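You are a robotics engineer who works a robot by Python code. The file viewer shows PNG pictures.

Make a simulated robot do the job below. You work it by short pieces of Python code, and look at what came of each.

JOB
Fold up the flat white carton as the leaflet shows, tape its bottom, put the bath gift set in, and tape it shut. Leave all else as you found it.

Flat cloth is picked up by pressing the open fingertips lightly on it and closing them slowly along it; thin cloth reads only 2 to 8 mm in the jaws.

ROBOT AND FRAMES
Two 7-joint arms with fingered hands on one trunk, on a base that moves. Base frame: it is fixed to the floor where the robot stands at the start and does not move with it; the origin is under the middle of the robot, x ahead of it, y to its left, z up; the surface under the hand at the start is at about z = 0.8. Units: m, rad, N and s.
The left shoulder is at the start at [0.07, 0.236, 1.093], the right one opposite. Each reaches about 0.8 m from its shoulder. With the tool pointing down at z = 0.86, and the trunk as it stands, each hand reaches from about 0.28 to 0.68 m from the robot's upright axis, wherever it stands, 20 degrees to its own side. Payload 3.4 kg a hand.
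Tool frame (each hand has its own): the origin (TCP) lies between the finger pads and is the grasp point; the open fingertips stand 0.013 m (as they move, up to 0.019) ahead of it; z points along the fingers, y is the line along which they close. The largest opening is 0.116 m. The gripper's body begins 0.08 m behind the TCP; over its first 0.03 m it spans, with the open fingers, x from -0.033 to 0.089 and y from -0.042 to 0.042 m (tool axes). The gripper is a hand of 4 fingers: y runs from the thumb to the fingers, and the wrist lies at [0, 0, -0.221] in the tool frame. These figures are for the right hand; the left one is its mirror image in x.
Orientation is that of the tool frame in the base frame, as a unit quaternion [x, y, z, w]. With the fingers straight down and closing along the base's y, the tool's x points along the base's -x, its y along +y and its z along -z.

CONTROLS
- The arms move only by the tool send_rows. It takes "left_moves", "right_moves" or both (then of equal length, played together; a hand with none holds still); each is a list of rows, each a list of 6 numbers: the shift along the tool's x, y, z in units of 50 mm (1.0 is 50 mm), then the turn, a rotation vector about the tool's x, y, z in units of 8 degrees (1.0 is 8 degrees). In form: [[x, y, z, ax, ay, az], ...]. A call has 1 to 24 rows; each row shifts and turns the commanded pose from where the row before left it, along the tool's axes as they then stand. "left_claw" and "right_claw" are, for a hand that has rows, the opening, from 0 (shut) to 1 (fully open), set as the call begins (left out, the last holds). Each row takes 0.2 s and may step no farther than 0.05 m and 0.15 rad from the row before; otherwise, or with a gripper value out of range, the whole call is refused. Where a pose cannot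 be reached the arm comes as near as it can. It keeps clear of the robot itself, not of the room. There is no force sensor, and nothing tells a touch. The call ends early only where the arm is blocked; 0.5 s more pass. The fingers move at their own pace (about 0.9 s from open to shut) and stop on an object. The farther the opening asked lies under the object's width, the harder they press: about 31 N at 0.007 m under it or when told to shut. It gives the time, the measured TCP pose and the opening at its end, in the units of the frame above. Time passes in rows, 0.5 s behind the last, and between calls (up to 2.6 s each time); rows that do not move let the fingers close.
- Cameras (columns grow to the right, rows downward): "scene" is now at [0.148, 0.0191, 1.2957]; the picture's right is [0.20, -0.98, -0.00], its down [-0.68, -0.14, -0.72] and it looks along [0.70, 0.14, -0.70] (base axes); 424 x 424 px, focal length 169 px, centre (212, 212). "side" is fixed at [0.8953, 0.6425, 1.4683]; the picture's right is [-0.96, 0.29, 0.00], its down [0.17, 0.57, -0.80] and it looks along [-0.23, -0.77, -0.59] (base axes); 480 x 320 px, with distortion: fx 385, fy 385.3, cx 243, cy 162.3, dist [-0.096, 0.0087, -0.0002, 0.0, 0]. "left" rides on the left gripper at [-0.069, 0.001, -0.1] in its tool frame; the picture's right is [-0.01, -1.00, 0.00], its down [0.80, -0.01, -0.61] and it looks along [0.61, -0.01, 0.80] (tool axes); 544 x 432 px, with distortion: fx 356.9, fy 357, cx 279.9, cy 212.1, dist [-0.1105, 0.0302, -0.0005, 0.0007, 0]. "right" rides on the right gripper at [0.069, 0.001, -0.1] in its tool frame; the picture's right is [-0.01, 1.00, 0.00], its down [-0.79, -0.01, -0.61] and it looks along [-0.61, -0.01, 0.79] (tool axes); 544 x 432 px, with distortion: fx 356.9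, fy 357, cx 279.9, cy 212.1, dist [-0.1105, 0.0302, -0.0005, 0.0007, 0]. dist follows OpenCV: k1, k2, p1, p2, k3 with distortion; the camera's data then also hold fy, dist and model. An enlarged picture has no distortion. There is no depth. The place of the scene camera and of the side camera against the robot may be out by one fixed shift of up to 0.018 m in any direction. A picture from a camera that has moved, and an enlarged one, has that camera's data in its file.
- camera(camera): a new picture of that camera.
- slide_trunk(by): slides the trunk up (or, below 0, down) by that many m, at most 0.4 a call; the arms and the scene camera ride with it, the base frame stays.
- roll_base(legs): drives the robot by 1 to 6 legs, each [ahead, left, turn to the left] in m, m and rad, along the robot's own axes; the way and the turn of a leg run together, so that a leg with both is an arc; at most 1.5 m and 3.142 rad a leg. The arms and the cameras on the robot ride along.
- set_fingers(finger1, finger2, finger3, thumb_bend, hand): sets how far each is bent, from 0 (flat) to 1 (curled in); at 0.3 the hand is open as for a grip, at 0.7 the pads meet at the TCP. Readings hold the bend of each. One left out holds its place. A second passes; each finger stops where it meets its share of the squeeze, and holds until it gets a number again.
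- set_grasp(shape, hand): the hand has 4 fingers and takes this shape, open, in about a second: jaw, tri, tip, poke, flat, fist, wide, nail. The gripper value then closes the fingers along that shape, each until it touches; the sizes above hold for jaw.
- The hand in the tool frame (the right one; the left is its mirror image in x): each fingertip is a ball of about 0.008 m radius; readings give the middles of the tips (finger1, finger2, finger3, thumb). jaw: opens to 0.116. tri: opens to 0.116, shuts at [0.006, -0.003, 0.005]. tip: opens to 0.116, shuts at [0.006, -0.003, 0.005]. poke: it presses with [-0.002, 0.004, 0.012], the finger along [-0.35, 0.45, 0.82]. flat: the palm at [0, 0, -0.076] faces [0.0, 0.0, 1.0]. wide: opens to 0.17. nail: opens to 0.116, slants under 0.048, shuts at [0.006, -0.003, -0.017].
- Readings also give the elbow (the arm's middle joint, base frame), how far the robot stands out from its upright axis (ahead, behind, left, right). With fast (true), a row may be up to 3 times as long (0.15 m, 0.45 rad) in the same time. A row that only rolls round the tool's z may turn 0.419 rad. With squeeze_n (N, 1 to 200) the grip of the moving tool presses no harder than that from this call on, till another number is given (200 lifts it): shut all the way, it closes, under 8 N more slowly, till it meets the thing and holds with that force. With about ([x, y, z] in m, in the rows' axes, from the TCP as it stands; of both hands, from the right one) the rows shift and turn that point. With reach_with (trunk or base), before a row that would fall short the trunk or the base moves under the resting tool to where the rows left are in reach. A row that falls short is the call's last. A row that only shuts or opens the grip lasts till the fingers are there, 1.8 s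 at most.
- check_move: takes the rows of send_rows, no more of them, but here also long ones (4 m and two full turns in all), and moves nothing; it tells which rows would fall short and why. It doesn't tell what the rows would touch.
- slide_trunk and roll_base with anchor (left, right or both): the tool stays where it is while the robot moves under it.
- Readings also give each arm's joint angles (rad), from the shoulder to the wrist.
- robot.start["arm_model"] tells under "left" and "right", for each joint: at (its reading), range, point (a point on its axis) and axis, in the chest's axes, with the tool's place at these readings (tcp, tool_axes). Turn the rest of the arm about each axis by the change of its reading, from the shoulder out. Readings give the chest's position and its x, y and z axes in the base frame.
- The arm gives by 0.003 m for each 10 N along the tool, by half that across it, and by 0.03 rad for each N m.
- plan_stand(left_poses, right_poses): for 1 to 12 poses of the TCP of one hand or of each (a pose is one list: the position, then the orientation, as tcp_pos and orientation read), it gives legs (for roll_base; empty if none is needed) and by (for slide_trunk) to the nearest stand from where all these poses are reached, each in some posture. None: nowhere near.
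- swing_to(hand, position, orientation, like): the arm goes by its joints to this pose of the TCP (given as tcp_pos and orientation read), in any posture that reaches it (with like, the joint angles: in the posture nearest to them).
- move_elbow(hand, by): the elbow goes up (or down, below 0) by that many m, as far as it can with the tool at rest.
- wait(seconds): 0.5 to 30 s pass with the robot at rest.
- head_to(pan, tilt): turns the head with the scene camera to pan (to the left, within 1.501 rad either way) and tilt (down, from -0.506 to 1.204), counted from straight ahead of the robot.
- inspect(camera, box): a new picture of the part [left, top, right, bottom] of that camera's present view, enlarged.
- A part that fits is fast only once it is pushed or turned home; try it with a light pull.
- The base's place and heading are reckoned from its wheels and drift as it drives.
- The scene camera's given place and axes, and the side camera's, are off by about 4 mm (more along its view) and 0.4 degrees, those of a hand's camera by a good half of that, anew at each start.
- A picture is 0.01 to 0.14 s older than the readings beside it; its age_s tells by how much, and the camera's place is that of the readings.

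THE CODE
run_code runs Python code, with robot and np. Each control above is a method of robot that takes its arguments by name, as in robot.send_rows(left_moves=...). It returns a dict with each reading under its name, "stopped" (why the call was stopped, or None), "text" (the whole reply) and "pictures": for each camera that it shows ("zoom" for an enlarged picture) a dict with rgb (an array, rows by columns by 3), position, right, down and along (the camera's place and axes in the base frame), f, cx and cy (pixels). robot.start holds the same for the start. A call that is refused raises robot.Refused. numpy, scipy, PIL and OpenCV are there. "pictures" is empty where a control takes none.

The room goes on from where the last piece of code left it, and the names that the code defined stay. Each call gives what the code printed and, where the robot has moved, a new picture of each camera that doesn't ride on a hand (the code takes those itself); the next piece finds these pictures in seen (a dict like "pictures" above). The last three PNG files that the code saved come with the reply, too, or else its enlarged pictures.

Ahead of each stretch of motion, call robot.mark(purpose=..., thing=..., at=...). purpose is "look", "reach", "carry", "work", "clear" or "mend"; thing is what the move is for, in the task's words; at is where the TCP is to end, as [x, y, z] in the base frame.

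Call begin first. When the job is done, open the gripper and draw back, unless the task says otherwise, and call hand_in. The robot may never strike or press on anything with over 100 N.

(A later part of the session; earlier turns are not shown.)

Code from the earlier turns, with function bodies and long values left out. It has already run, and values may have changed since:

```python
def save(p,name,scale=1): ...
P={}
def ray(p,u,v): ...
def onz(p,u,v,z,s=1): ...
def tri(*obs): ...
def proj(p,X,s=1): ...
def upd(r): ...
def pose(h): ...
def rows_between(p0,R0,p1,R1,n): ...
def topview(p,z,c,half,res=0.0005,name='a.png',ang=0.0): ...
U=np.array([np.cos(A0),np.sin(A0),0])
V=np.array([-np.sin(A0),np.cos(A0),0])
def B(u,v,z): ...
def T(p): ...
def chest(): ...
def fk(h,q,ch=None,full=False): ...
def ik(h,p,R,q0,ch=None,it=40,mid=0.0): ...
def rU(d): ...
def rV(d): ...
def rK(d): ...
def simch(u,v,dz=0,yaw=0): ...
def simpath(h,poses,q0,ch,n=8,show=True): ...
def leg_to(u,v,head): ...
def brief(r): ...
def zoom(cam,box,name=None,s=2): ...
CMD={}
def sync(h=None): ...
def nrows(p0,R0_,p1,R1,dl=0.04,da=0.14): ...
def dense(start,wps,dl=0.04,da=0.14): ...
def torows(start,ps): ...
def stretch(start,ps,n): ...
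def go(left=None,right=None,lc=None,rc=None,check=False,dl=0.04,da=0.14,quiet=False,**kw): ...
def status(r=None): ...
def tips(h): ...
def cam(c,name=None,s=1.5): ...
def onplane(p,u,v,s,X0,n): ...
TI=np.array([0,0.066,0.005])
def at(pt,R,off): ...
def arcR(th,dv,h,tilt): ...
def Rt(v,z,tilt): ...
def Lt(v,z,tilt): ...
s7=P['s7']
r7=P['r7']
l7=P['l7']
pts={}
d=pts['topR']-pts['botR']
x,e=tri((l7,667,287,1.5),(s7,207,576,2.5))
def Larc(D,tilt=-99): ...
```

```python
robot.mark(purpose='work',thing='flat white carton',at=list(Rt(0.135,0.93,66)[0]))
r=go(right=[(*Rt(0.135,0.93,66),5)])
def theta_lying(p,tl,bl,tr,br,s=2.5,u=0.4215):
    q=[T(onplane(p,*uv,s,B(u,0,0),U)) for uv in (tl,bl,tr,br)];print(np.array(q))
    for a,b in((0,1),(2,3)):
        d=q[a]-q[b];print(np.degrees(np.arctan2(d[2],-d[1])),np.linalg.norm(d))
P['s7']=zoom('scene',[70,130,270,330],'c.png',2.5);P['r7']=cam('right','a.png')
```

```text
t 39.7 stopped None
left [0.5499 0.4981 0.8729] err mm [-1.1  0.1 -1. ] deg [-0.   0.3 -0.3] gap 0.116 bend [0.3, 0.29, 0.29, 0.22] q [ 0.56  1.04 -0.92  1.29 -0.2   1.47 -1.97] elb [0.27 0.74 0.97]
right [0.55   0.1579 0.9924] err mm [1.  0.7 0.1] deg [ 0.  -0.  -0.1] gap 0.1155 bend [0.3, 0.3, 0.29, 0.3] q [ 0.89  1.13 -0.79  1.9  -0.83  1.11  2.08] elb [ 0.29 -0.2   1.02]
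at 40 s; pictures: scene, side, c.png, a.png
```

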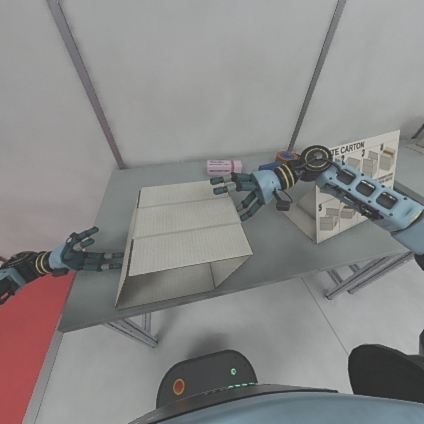

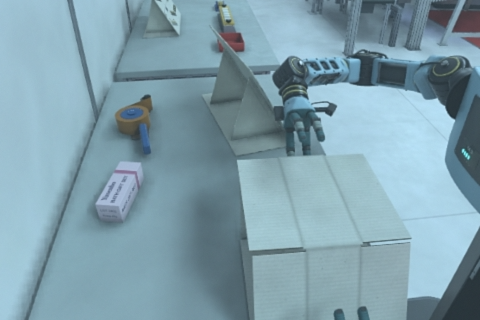

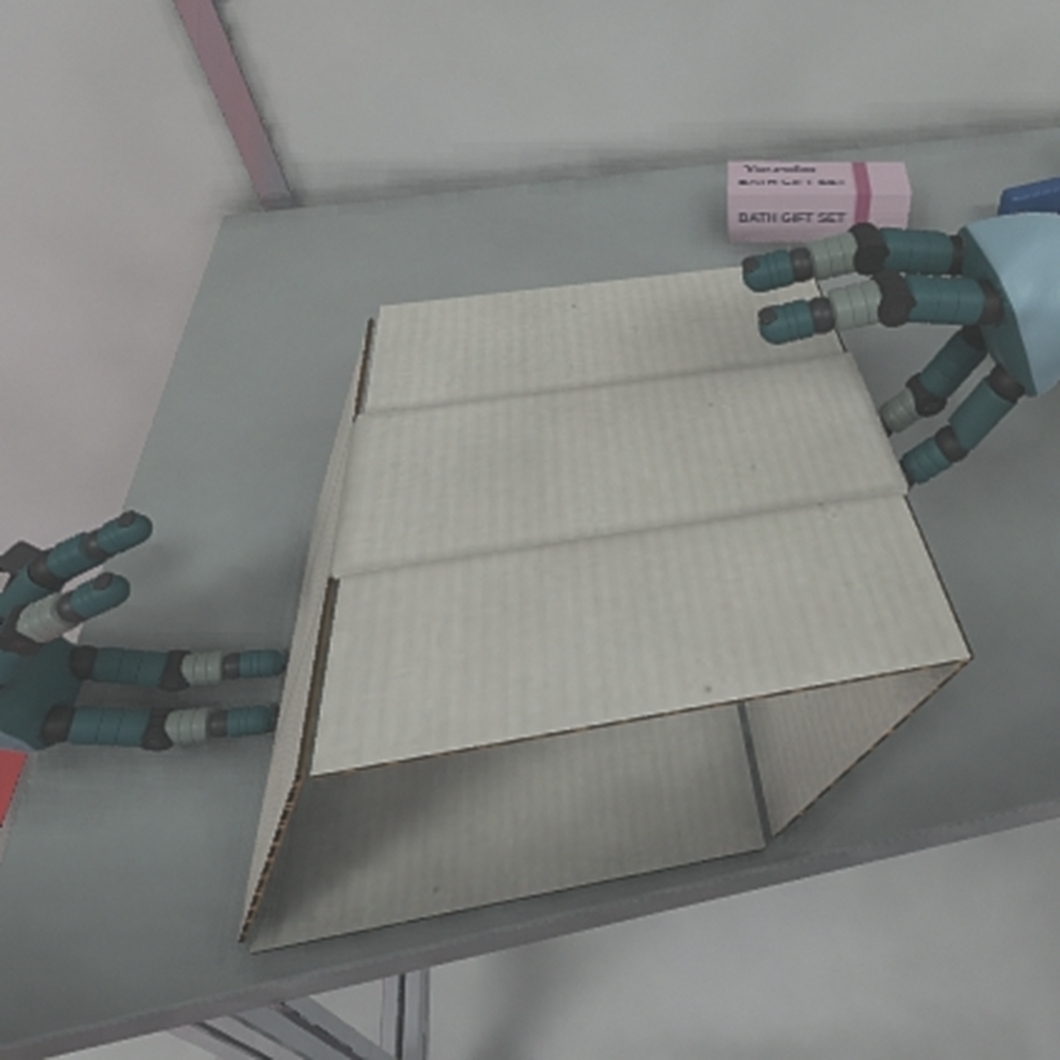

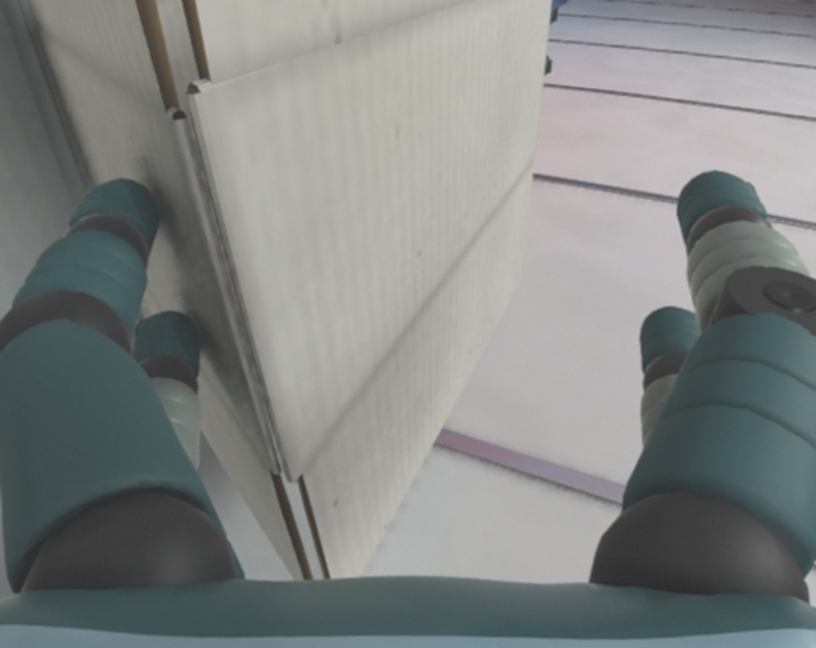

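```python
robot.mark(purpose='reach',thing='flat white carton',at=list(Rt(0.204,0.826,90)[0]))
r=go(right=[(*Rt(0.170,0.93,82),3),(*Rt(0.200,0.92,96),3),(*Rt(0.202,0.89,98),2),(*Rt(0.202,0.855,98),2),(*Rt(0.202,0.838,95),2),(*Rt(0.202,0.826,90),3)],
     left=[(*Lt(0.485,0.809,-93),3),(*Lt(0.485,0.809,-90),3),(*Lt(0.485,0.809,-90),9)])
print(tips('left'),tips('right'))
P['s7']=zoom('scene',[70,130,270,330],'c.png',2.5);P['r7']=cam('right','a.png');P['l7']=cam('left','b.png')
```

```text
t 43.0 stopped None
left [0.5496 0.4913 0.8747] err mm [-1.4  1.3 -0.3] deg [-0.1  0.1 -0.2] gap 0.116 bend [0.3, 0.3, 0.29, 0.22] q [ 0.59  1.1  -0.93  1.4  -0.28  1.37 -1.91] elb [0.27 0.74 0.98]
right [0.5489 0.1977 0.8906] err mm [-0.1  0.7 -1.4] deg [ 0.4  0.1 -0.2] gap 0.1157 bend [0.29, 0.29, 0.3, 0.3] q [ 0.47  0.88 -0.76  1.67 -0.56  1.03  1.46] elb [ 0.28 -0.16  0.94]
[[0.5689 0.4868 0.8087]
 [0.5302 0.4858 0.8094]
 [0.5311 0.4868 0.941 ]
 [0.5683 0.4865 0.9405]] [[0.5301 0.2015 0.9579]
 [0.5677 0.201  0.9572]
 [0.567  0.2033 0.8243]
 [0.5296 0.2031 0.8246]]
at 43 s; pictures: scene, side, c.png, a.png, b.png
```

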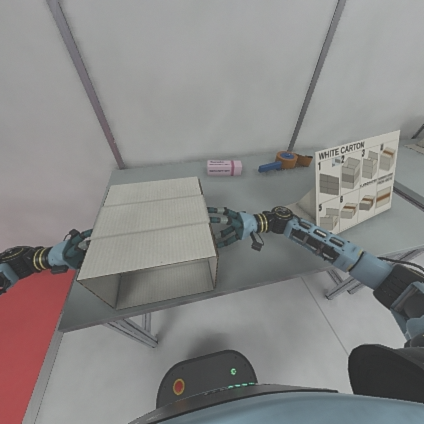

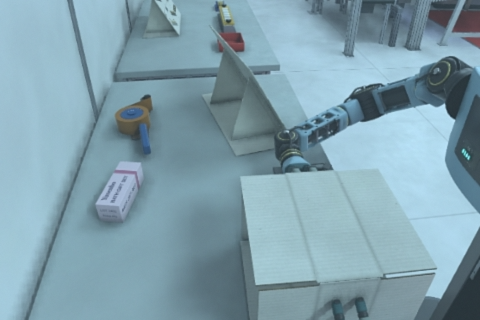

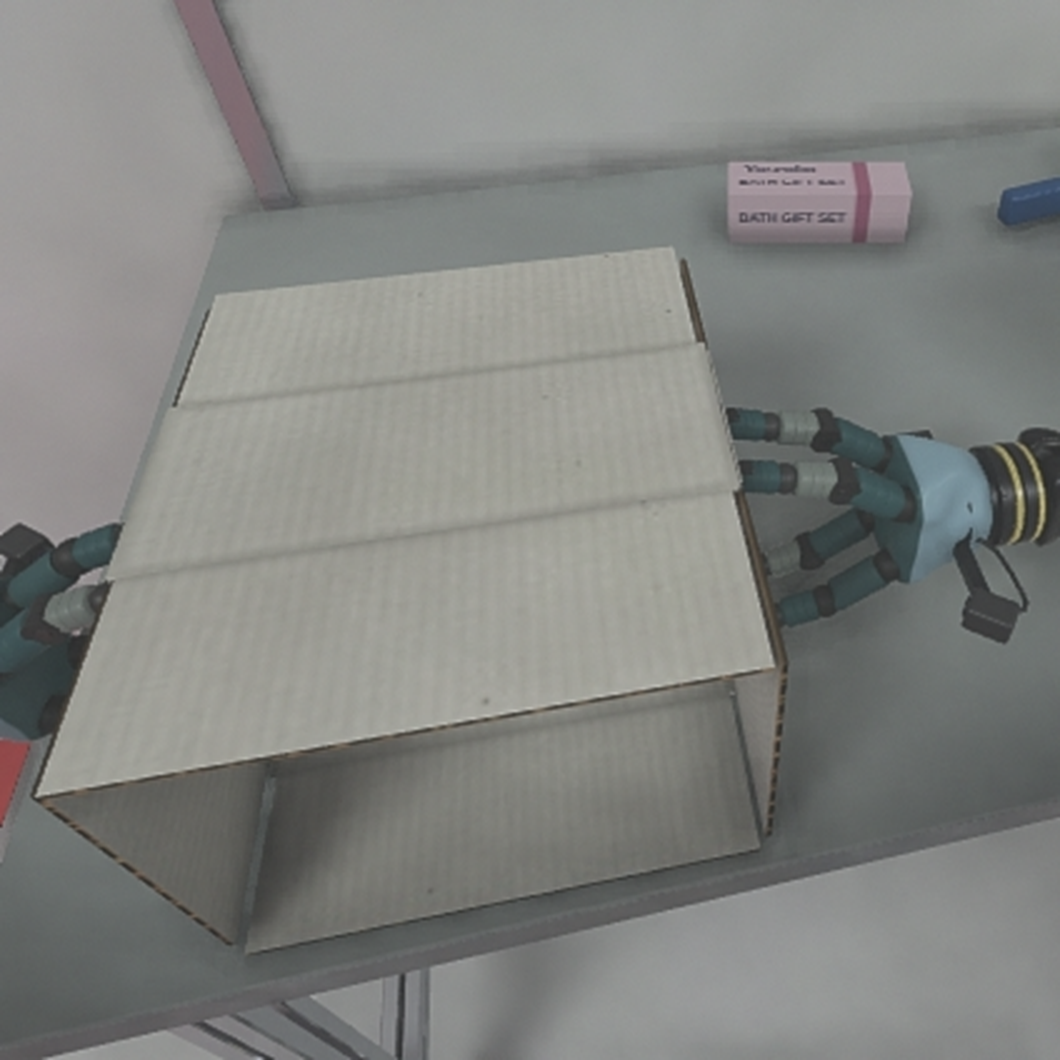

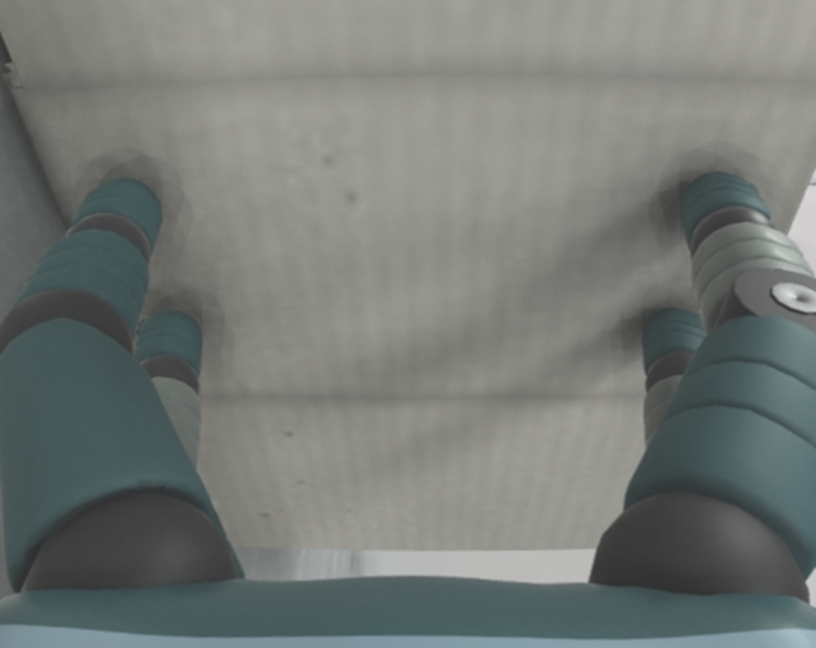

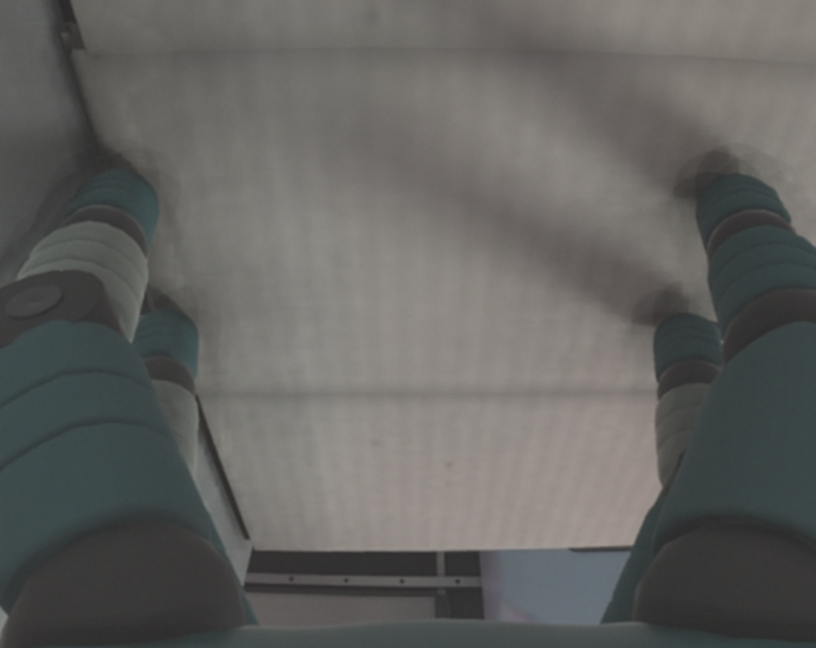

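```python
r7=P['r7'];l7=P['l7']
for n,uv in [('near crease',(420,76)),('far crease',(420,397)),('far flap edge',(420,549))]: print('R',n,T(onplane(r7,*uv,1.5,B(0,0.210,0),V)))
for n,uv in [('far crease',(420,48)),('near crease',(420,392)),('near flap edge',(420,549)),('bottom corner',(250,549))]: print('L',n,T(onplane(l7,*uv,1.5,B(0,0.479,0),V)))
theta_lying(P['s7'],(47,795),(246,953),(774,667),(760,849))
def rigid(c0,c1,Q,pz): return (c1+Q.apply(pz[0]-c0),Q*pz[1])
L0=(CMD['left'][0]+B(0,-0.003,0),CMD['left'][1]);R0c=(CMD['right'][0]+B(0,0.004,0),CMD['right'][1])
c0=B(0.553,0.344,0.8915)
def standpath(sgn):
    ks=[(0,0.8915,0.344,2),(0,0.905,0.344,1),(8,0.935,0.342,2),(22,0.965,0.338,2),(38,0.982,0.332,2),(54,0.987,0.326,2),(70,0.982,0.321,2),(84,0.968,0.317,2),(90,0.955,0.315,2),(90,0.945,0.315,2)]
    Lw=[];Rw=[]
    for a,z,v,n in ks:
        Lw.append((*rigid(c0,B(0.553,v,z),rV(sgn*a),L0),n));Rw.append((*rigid(c0,B(0.553,v,z),rV(sgn*a),R0c),n))
    return Lw,Rw
for sg in(1,-1):
    Lw,Rw=standpath(sg);go(left=Lw,right=Rw,check=True)
```

```text
R near crease [0.5051 0.21   0.8912]
R far crease [0.5947 0.21   0.8904]
R far flap edge [0.6828 0.21   0.8896]
L far crease [0.6007 0.479  0.8726]
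L near crease [0.5075 0.479  0.8735]
L near flap edge [0.4169 0.479  0.8743]
L bottom corner [0.414  0.479  0.8042]
[[0.4215 0.4742 0.9808]
 [0.4215 0.482  0.7894]
 [0.4215 0.214  0.9785]
 [0.4215 0.2183 0.7847]]
87.68306502721961 0.1915717355116343
88.71551967299904 0.1938432707297329
19 rows: every row is in reach
left fingertips at the last pose, as now bent (base frame): [[0.551, 0.352, 0.928], [0.55, 0.352, 0.966], [0.68, 0.325, 0.966], [0.68, 0.325, 0.928]]
right fingertips at the last pose, as now bent (base frame): [[0.644, 0.051, 0.968], [0.644, 0.051, 0.93], [0.514, 0.078, 0.929], [0.514, 0.078, 0.967]]
19 rows: every row is in reach
left fingertips at the last pose, as now bent (base frame): [[0.712, 0.319, 0.962], [0.712, 0.319, 0.924], [0.583, 0.345, 0.924], [0.583, 0.345, 0.962]]
right fingertips at the last pose, as now bent (base frame): [[0.512, 0.078, 0.922], [0.512, 0.078, 0.96], [0.642, 0.052, 0.96], [0.642, 0.052, 0.922]]
at 43 s; pictures: scene, side
```

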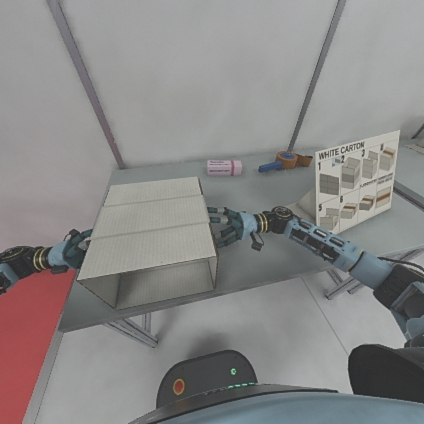

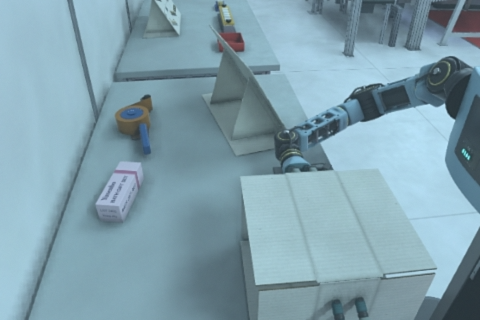

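```python
c0=B(0.552,0.344,0.8915)
def standpath(sgn):
    ks=[(0,0.8915,0.344,3),(0,0.905,0.344,1),(8,0.935,0.342,2),(22,0.965,0.339,2),(38,0.982,0.334,2),(54,0.987,0.329,2),(70,0.982,0.325,2),(84,0.968,0.322,2),(90,0.955,0.32,2),(90,0.9425,0.32,3)]
    Lw=[];Rw=[]
    for a,z,v,n in ks:
        Lw.append((*rigid(c0,B(0.552,v,z),rV(sgn*a),L0),n));Rw.append((*rigid(c0,B(0.552,v,z),rV(sgn*a),R0c),n))
    return Lw,Rw
Lw,Rw=standpath(1)
robot.mark(purpose='carry',thing='flat white carton',at=list(Rw[-1][0]))
r=go(left=Lw,right=Rw)
print(tips('left'),tips('right'))
P['s7']=zoom('scene',[70,120,270,320],'c.png',2.5);P['r7']=cam('right','a.png');P['l7']=cam('left','b.png')
```

```text
t 47.9 stopped None
left [0.535  0.4642 0.9437] err mm [-0.5  1.2  0.2] deg [ 0.1 -0.1  0. ] gap 0.116 bend [0.3, 0.3, 0.3, 0.27] q [ 0.77  1.29 -1.09  1.69 -0.14  1.21 -0.29] elb [0.25 0.77 1.03]
right [0.5535 0.1762 0.9441] err mm [ 1.  -0.8 -1.4] deg [ 0.  -0.2  0. ] gap 0.1147 bend [0.3, 0.3, 0.3, 0.31] q [ 0.76  1.09 -1.03  1.75 -0.29  0.98  2.98] elb [ 0.29 -0.19  1.  ]
[[0.469  0.4598 0.9242]
 [0.4697 0.4586 0.9629]
 [0.6013 0.4595 0.9624]
 [0.6008 0.4599 0.9261]] [[0.6196 0.1805 0.963 ]
 [0.6192 0.1809 0.9252]
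 [0.4873 0.1813 0.9255]
 [0.4876 0.1802 0.9626]]
at 48 s; pictures: scene, side, c.png, a.png, b.png
```

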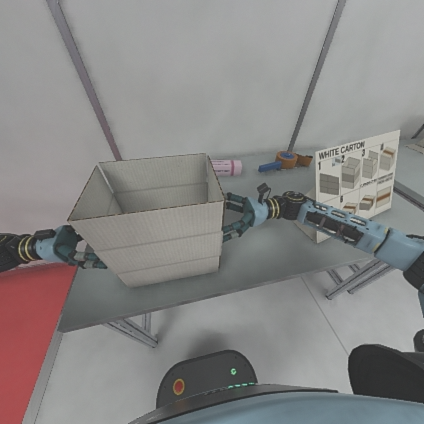

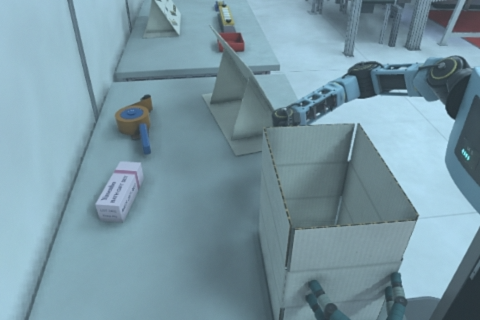

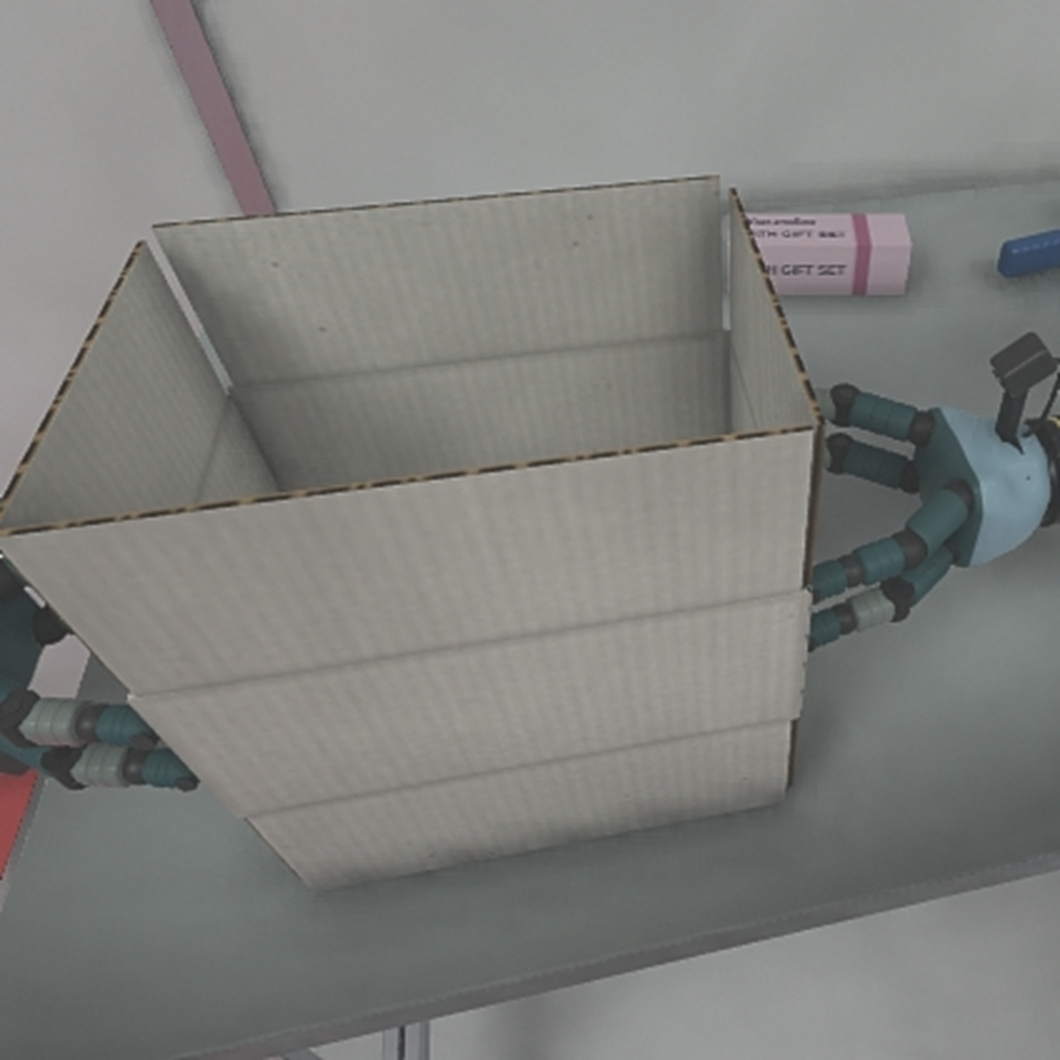

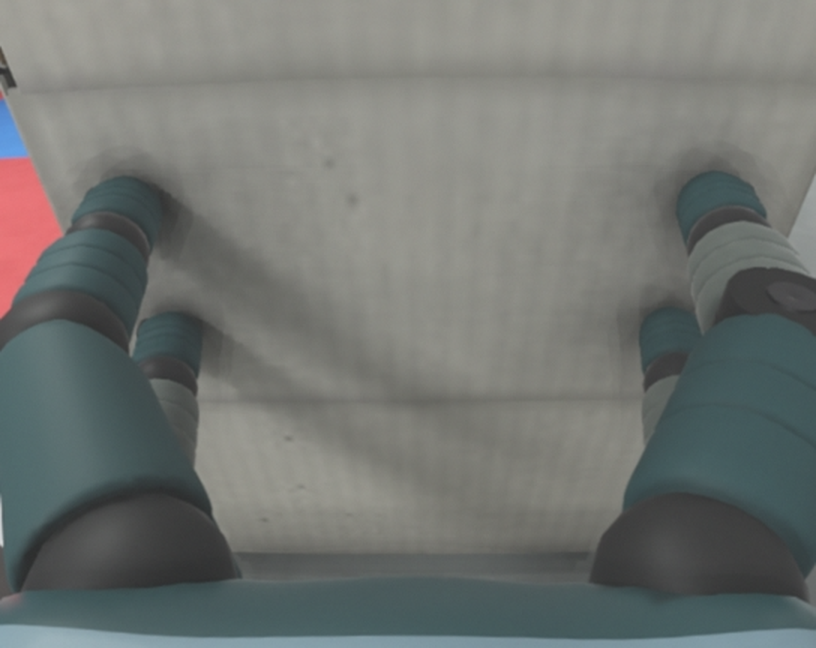

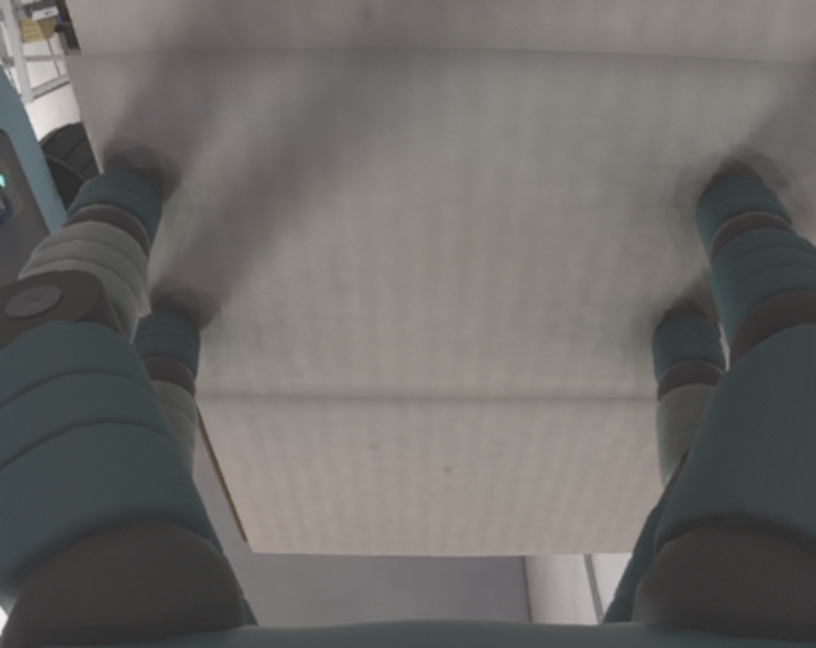

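```python
def rel(h,du=0,dv=0,dz=0,Q=None,n=None):
    p,R=CMD[h];w=(p+B(du,dv,dz),R if Q is None else Q*R)
    return w if n is None else (*w,n)
robot.mark(purpose='clear',thing='flat white carton',at=list(rel('right',0,-0.014,-0.003)[0]))
r=go(left=[rel('left',0,0,-0.003,n=1),rel('left',0,0.005,-0.003,n=2),rel('left',0,0.014,-0.003,n=1)],right=[rel('right',0,0,-0.003,n=1),rel('right',0,-0.005,-0.003,n=2),rel('right',0,-0.014,-0.003,n=1)])
P['s7']=zoom('scene',[50,110,270,330],'c.png',2.5)
```

```text
t 49.3 stopped None
left [0.5353 0.4774 0.9412] err mm [-0.2  0.4  0.7] deg [ 0.1 -0.2  0.1] gap 0.1156 bend [0.3, 0.3, 0.3, 0.27] q [ 0.76  1.3  -1.08  1.66 -0.14  1.25 -0.3 ] elb [0.25 0.77 1.03]
right [0.5522 0.1635 0.9431] err mm [-0.3  0.5  0.6] deg [ 0.  -0.2  0. ] gap 0.1157 bend [0.3, 0.3, 0.3, 0.25] q [ 0.75  1.1  -1.02  1.73 -0.28  1.02  2.96] elb [ 0.28 -0.19  1.  ]
at 49 s; pictures: scene, side, c.png
```

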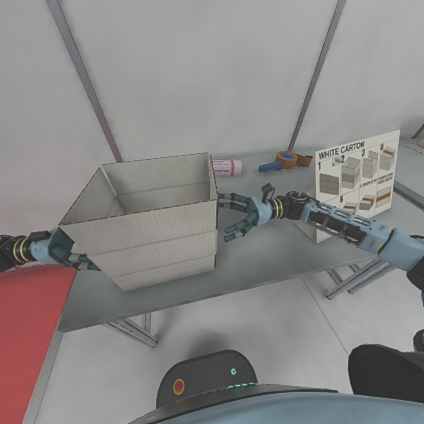

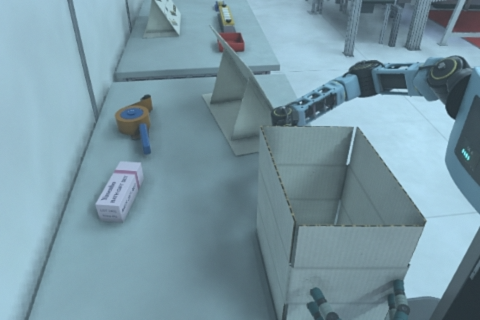

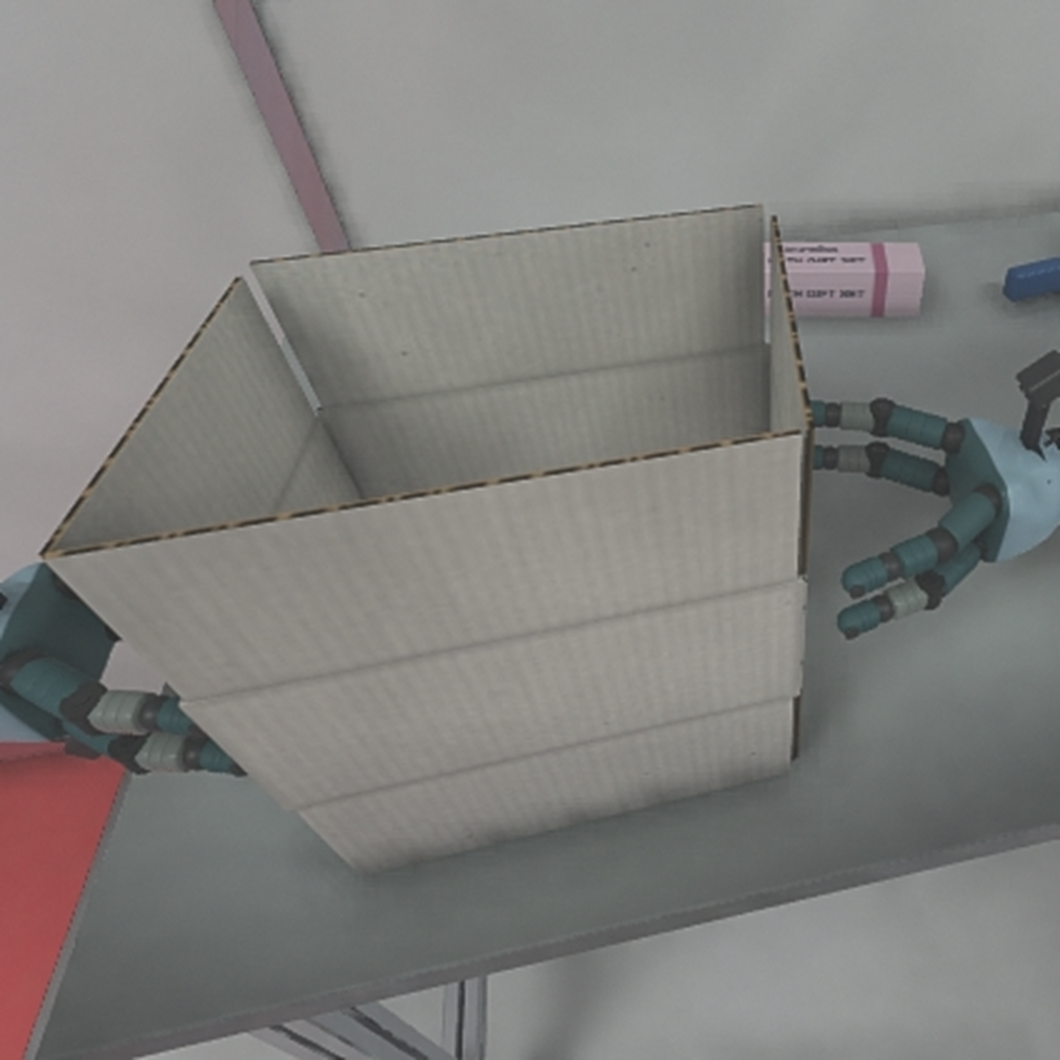

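```python
def corners(p,uvs,z,s=2.5):
    q=np.array([T(onz(p,*uv,z,s)) for uv in uvs]);return q
def ang(a,b): return np.degrees(np.arctan2((b-a)[1],(b-a)[0]))
q=corners(P['s7'],[(45,556),(803,430),(765,205),(250,262)],1.081);print(q)
print('near',ang(q[1],q[0]),'far',ang(q[2],q[3]),'left',ang(q[0],q[3]),'right',ang(q[1],q[2]))
RL=CMD['left'][1];RR=CMD['right'][1];zc=0.9415
print(tips('left'),tips('right'))
def shear(th,cu,cv,lift=2.5):
    t=np.radians(th);D=0.265*np.sin(t)+0.018;s=0.150+0.265*np.cos(t);Q=rK(0.35*(th-90))
    c=B(cu,cv,zc);A=c+Q.apply(B(-s/2,D/2,0));Bp=c+Q.apply(B(s/2,-D/2,0))
    Ql=rK(lift)*Q*RL;Qr=rK(lift)*Q*RR
    return (A-Ql.apply(TI),Ql),(Bp-Qr.apply(TI),Qr)
l,r_=shear(90,0.544,0.32,0);print(T(l[0]),T(r_[0]))
ks=[(90,0.544,0.32,1,3),(105,0.548,0.32,2.5,2),(120,0.553,0.32,2.5,2),(135,0.558,0.32,2.5,2),(148,0.562,0.32,2.5,2),(157,0.565,0.32,2.5,3)]
Lw=[(*shear(*k[:4])[0],k[4]) for k in ks];Rw=[(*shear(*k[:4])[1],k[4]) for k in ks]
print(T(Lw[-1][0]),T(Rw[-1][0]))
go(left=Lw,right=Rw,check=True)
```

```text
[[0.4684 0.4653 1.081 ]
 [0.4805 0.2016 1.081 ]
 [0.6664 0.182  1.081 ]
 [0.6576 0.4447 1.081 ]]
near 92.63392259137188 far 91.91562650739431 left -6.206050743537949 right -6.013711975276687
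[[0.4694 0.4729 0.9216]
 [0.4699 0.4718 0.9603]
 [0.6012 0.474  0.9597]
 [0.6012 0.4732 0.9237]] [[0.6183 0.1678 0.962 ]
 [0.6179 0.1682 0.9242]
 [0.486  0.1686 0.9245]
 [0.4856 0.1689 0.9612]]
[0.535  0.4665 0.9415] [0.553  0.1735 0.9415]
[0.6411 0.4278 0.9415] [0.4889 0.2122 0.9415]
14 rows: every row is in reach
left fingertips at the last pose, as now bent (base frame): [[0.65, 0.272, 0.922], [0.65, 0.272, 0.96], [0.778, 0.306, 0.961], [0.778, 0.305, 0.924]]
right fingertips at the last pose, as now bent (base frame): [[0.585, 0.134, 0.96], [0.585, 0.133, 0.922], [0.457, 0.101, 0.922], [0.457, 0.101, 0.959]]
at 49 s; pictures: scene, side
```

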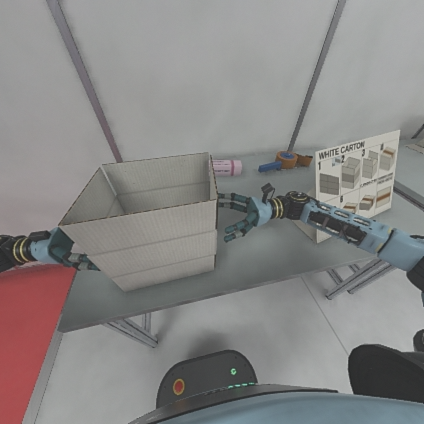

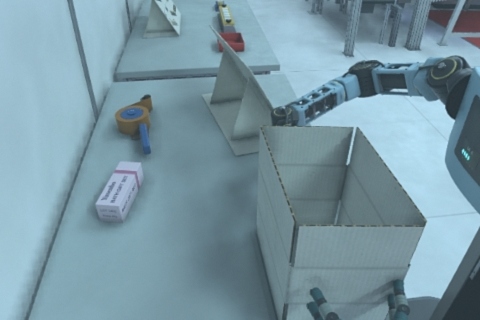

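```python
P['r7']=cam('right','a.png');P['l7']=cam('left','b.png')
```

```text
at 49 s; pictures: a.png, b.png
```

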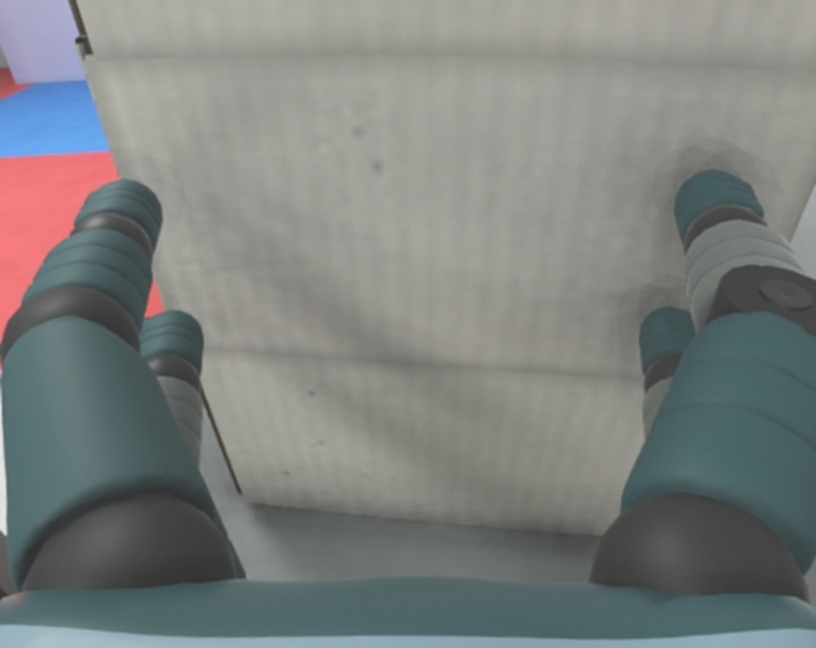

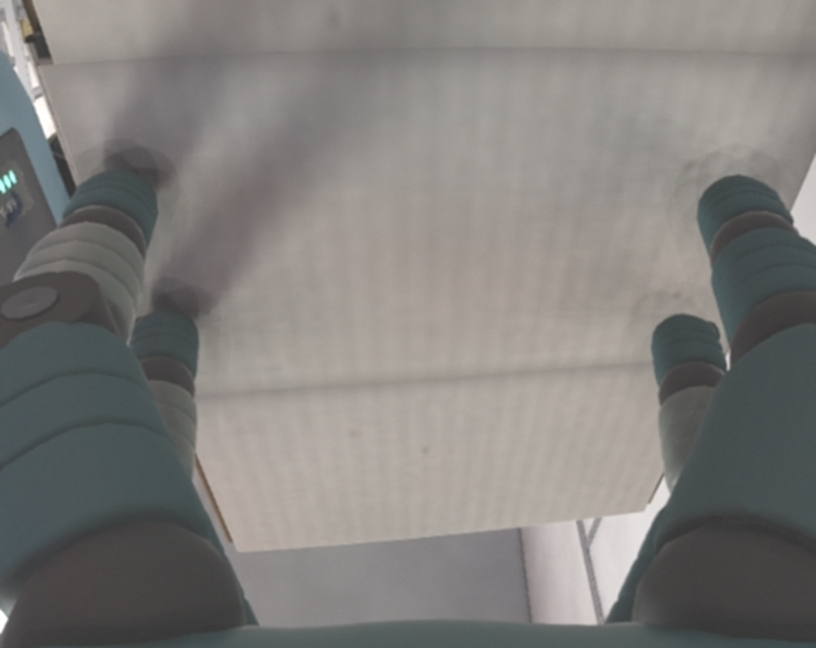

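```python
r7=P['r7'];l7=P['l7']
for n,uv,z in [('lower crease near',(205,351),0.8955),('lower crease far',(638,378),0.8955),('flap edge near',(243,500),0.806),('flap edge far',(600,534),0.806)]: print('R',n,T(onz(r7,*uv,z,1.5)))
for n,uv,z in [('upper crease near',(202,396),0.9865),('upper crease far',(650,364),0.9865),('flap edge near',(237,551),1.076),('flap edge far',(645,510),1.076)]: print('L',n,T(onz(l7,*uv,z,1.5)))
zoom('right',[400,80,544,260],'a.png',1.5);zoom('left',[20,80,164,260],'b.png',1.5);
```

```text
R lower crease near [0.4822 0.1979 0.8955]
R lower crease far [0.623  0.1842 0.8955]
R flap edge near [0.4752 0.2001 0.806 ]
R flap edge far [0.6297 0.183  0.806 ]
L upper crease near [0.4694 0.4658 0.9865]
L upper crease far [0.6094 0.4504 0.9865]
L flap edge near [0.4607 0.4665 1.076 ]
L flap edge far [0.6341 0.447  1.076 ]
at 49 s; pictures: a.png, b.png
```

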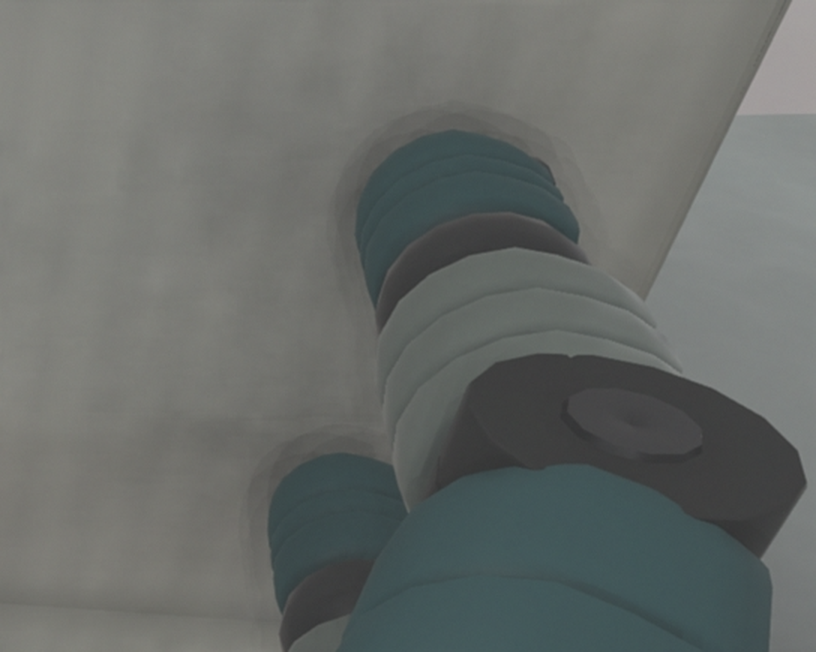

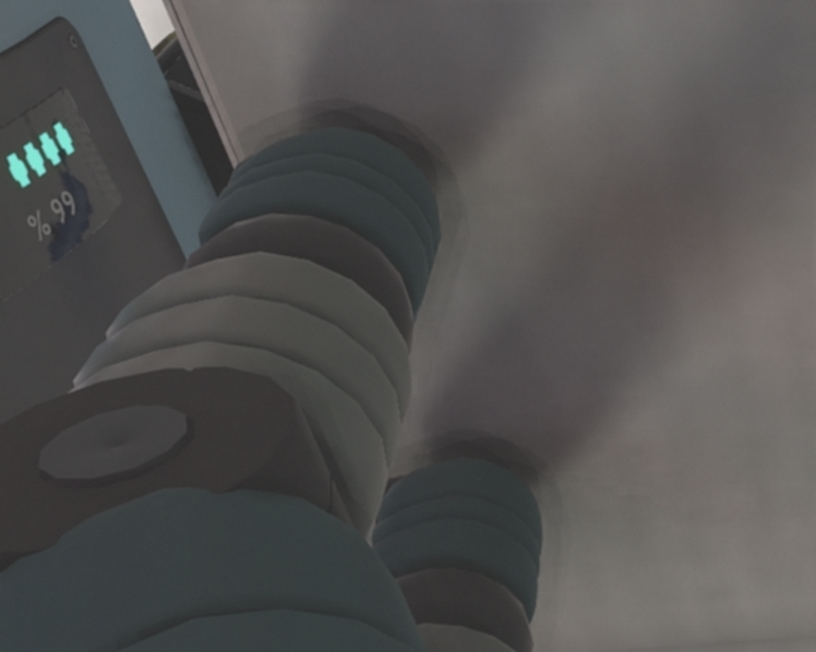

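```python
ks=[(90,0.548,0.32,1,3),(105,0.55,0.32,2.5,2),(118,0.553,0.32,2.5,2),(130,0.556,0.32,2.5,2),(140,0.558,0.32,2.5,2),(140,0.558,0.32,2.5,2),(125,0.555,0.32,2.5,2),(110,0.551,0.32,2.5,2),(98,0.547,0.32,1.5,2),(90,0.545,0.32,0,2)]
Lw=[rel('left',n=2)]+[(*shear(*k[:4])[0],k[4]) for k in ks];Rw=[rel('right',0.017,0.003,0,n=2)]+[(*shear(*k[:4])[1],k[4]) for k in ks]
robot.mark(purpose='work',thing='flat white carton',at=list(Rw[-1][0]))
r=go(left=Lw,right=Rw)
P['s7']=zoom('scene',[50,110,270,330],'c.png',2.5);P['r7']=cam('right','a.png');P['l7']=cam('left','b.png')
```

```text
t 54.5 stopped None
left [0.5354 0.467  0.9418] err mm [-0.6  0.5  0.3] deg [0.1 0.  0.1] gap 0.1149 bend [0.3, 0.3, 0.3, 0.27] q [ 0.77  1.28 -1.09  1.67 -0.14  1.22 -0.3 ] elb [0.25 0.77 1.03]
right [0.5546 0.1748 0.9402] err mm [ 0.6  1.3 -1.3] deg [-0.2  0.1  0.1] gap 0.116 bend [0.3, 0.3, 0.3, 0.25] q [ 0.79  1.08 -1.07  1.73 -0.28  1.    2.96] elb [ 0.29 -0.19  1.  ]
at 55 s; pictures: scene, side, c.png, a.png, b.png
```

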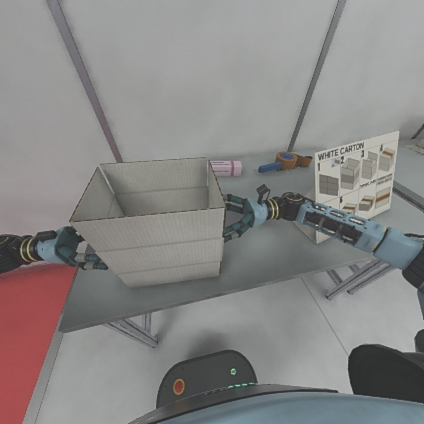

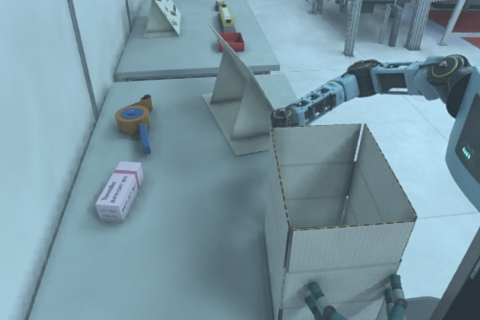

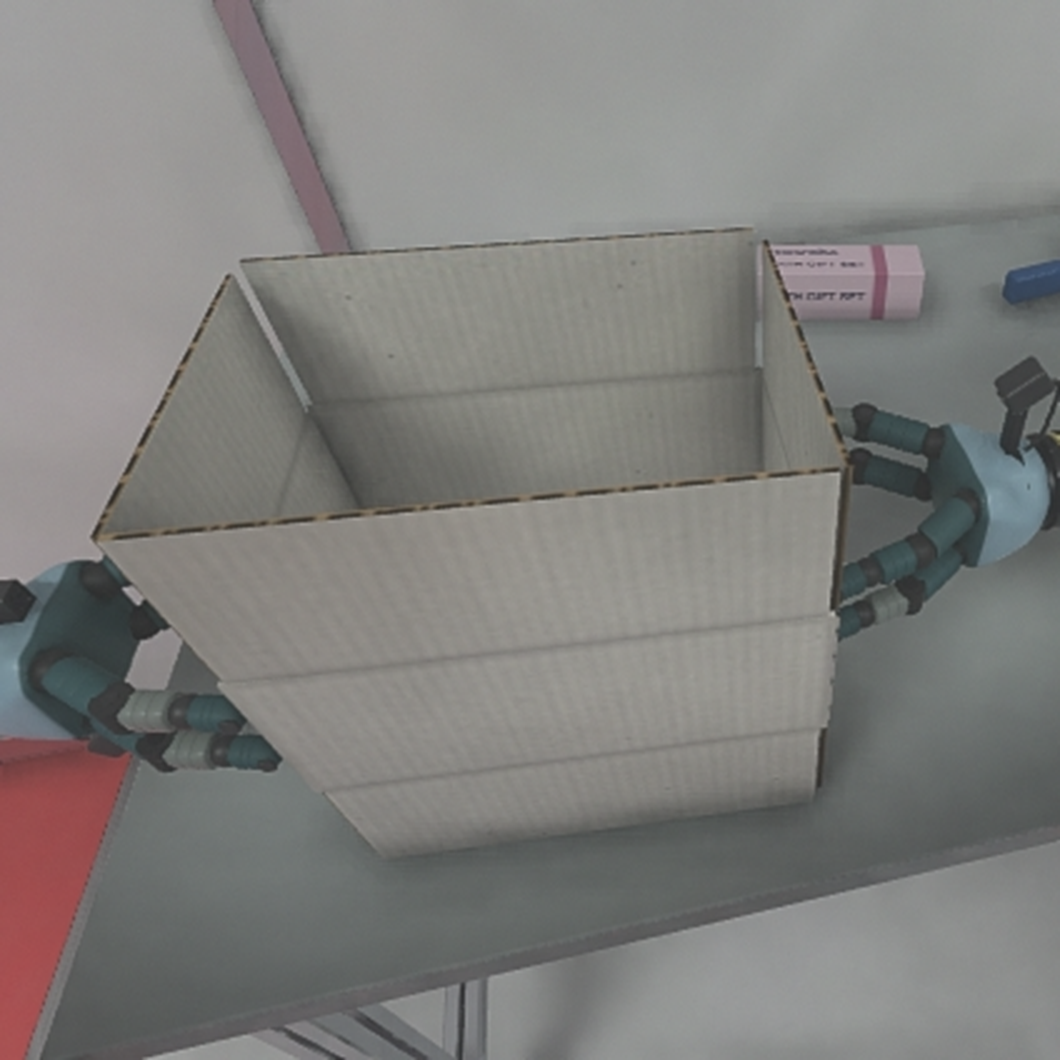

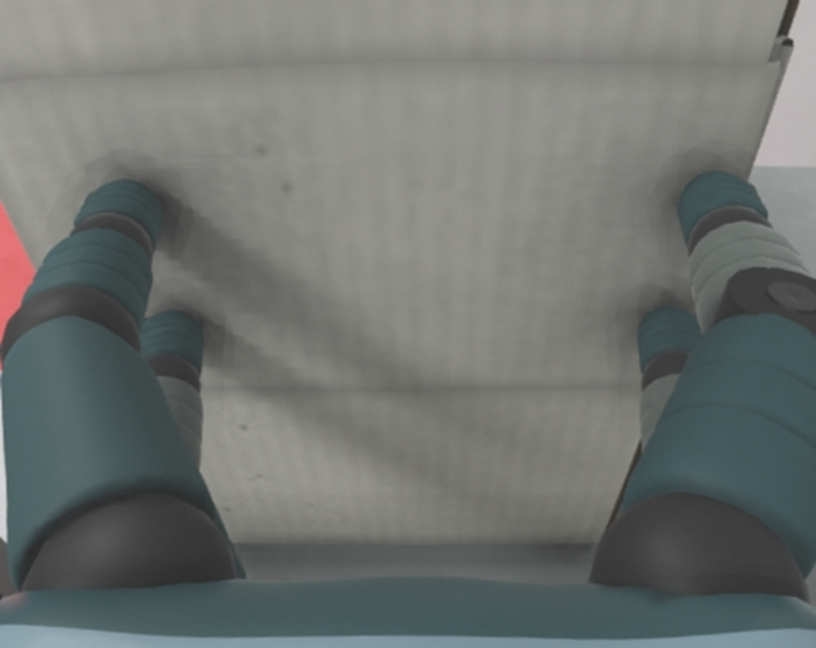

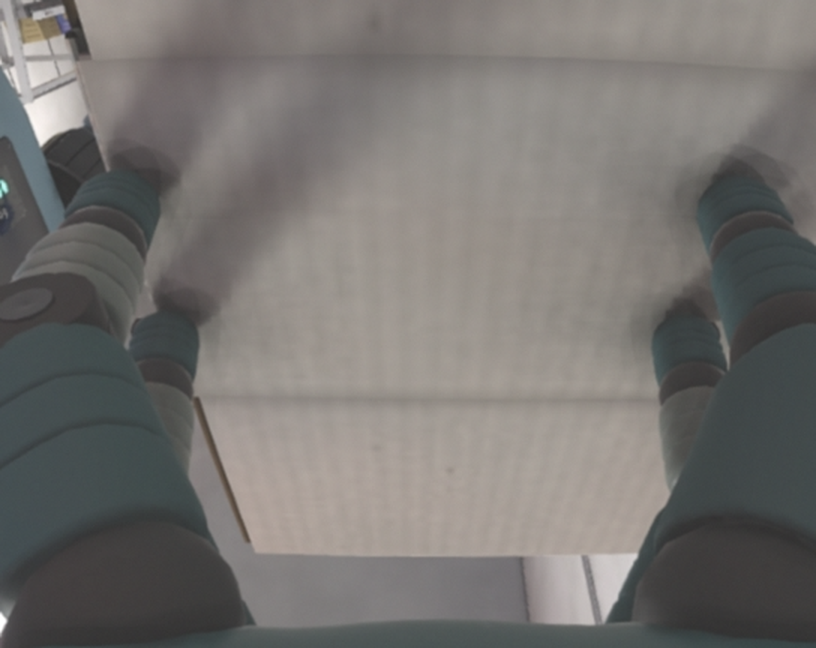

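```python
q=corners(P['s7'],[(100,540),(842,468),(755,228),(238,260)],1.081);print(q)
print('near',ang(q[1],q[0]),'far',ang(q[2],q[3]),'left',ang(q[0],q[3]),'right',ang(q[1],q[2]))
print(T(onplane(P['r7'],778,62,1.5,B(0,0.187,0),V)),T(onplane(P['l7'],78,60,1.5,B(0,0.454,0),V)))
dth=90-(ang(q[1],q[0])+ang(q[2],q[3]))/2+(ang(q[0],q[3])+ang(q[1],q[2]))/2;print(dth)
du=float(np.clip(0.265*np.sin(np.radians(dth))-0.002,0,0.02));print(du)
robot.mark(purpose='clear',thing='flat white carton',at=list(rel('right',du,-0.022,0.03)[0]))
r=go(right=[rel('right',du*0.5,0.002,0,n=1),rel('right',du,0.002,0,n=2),rel('right',du,-0.008,0,n=2),rel('right',du,-0.024,0.03,n=2)],left=[rel('left',0,-0.001,0,n=3),rel('left',0,0.008,0,n=2),rel('left',0,0.024,0.03,n=2)])
P['s7']=zoom('scene',[50,110,270,330],'c.png',2.5)
```

```text
[[0.4762 0.4529 1.081 ]
 [0.4603 0.1908 1.081 ]
 [0.6485 0.1908 1.081 ]
 [0.6675 0.4541 1.081 ]]
near 86.52556221232074 far 85.88110742221573 left 0.37494493409242485 right -0.0060314304744748075
[0.6289 0.187  0.9889] [0.4658 0.454  0.8914]
3.981121934540747
0.016398363865700927
t 56.7 stopped None
left [0.5361 0.4925 0.9714] err mm [ 0.1  2.  -0.1] deg [0.2 0.1 0.1] gap 0.1149 bend [0.3, 0.3, 0.3, 0.27] q [ 0.8   1.35 -1.06  1.66 -0.12  1.28 -0.24] elb [0.24 0.77 1.05]
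right [0.5705 0.1495 0.9722] err mm [0.1 0.  0.7] deg [-0.   0.1  0.1] gap 0.116 bend [0.3, 0.3, 0.3, 0.25] q [ 0.85  1.1  -1.05  1.68 -0.26  1.07  3.03] elb [ 0.29 -0.19  1.01]
at 57 s; pictures: scene, side, c.png
```

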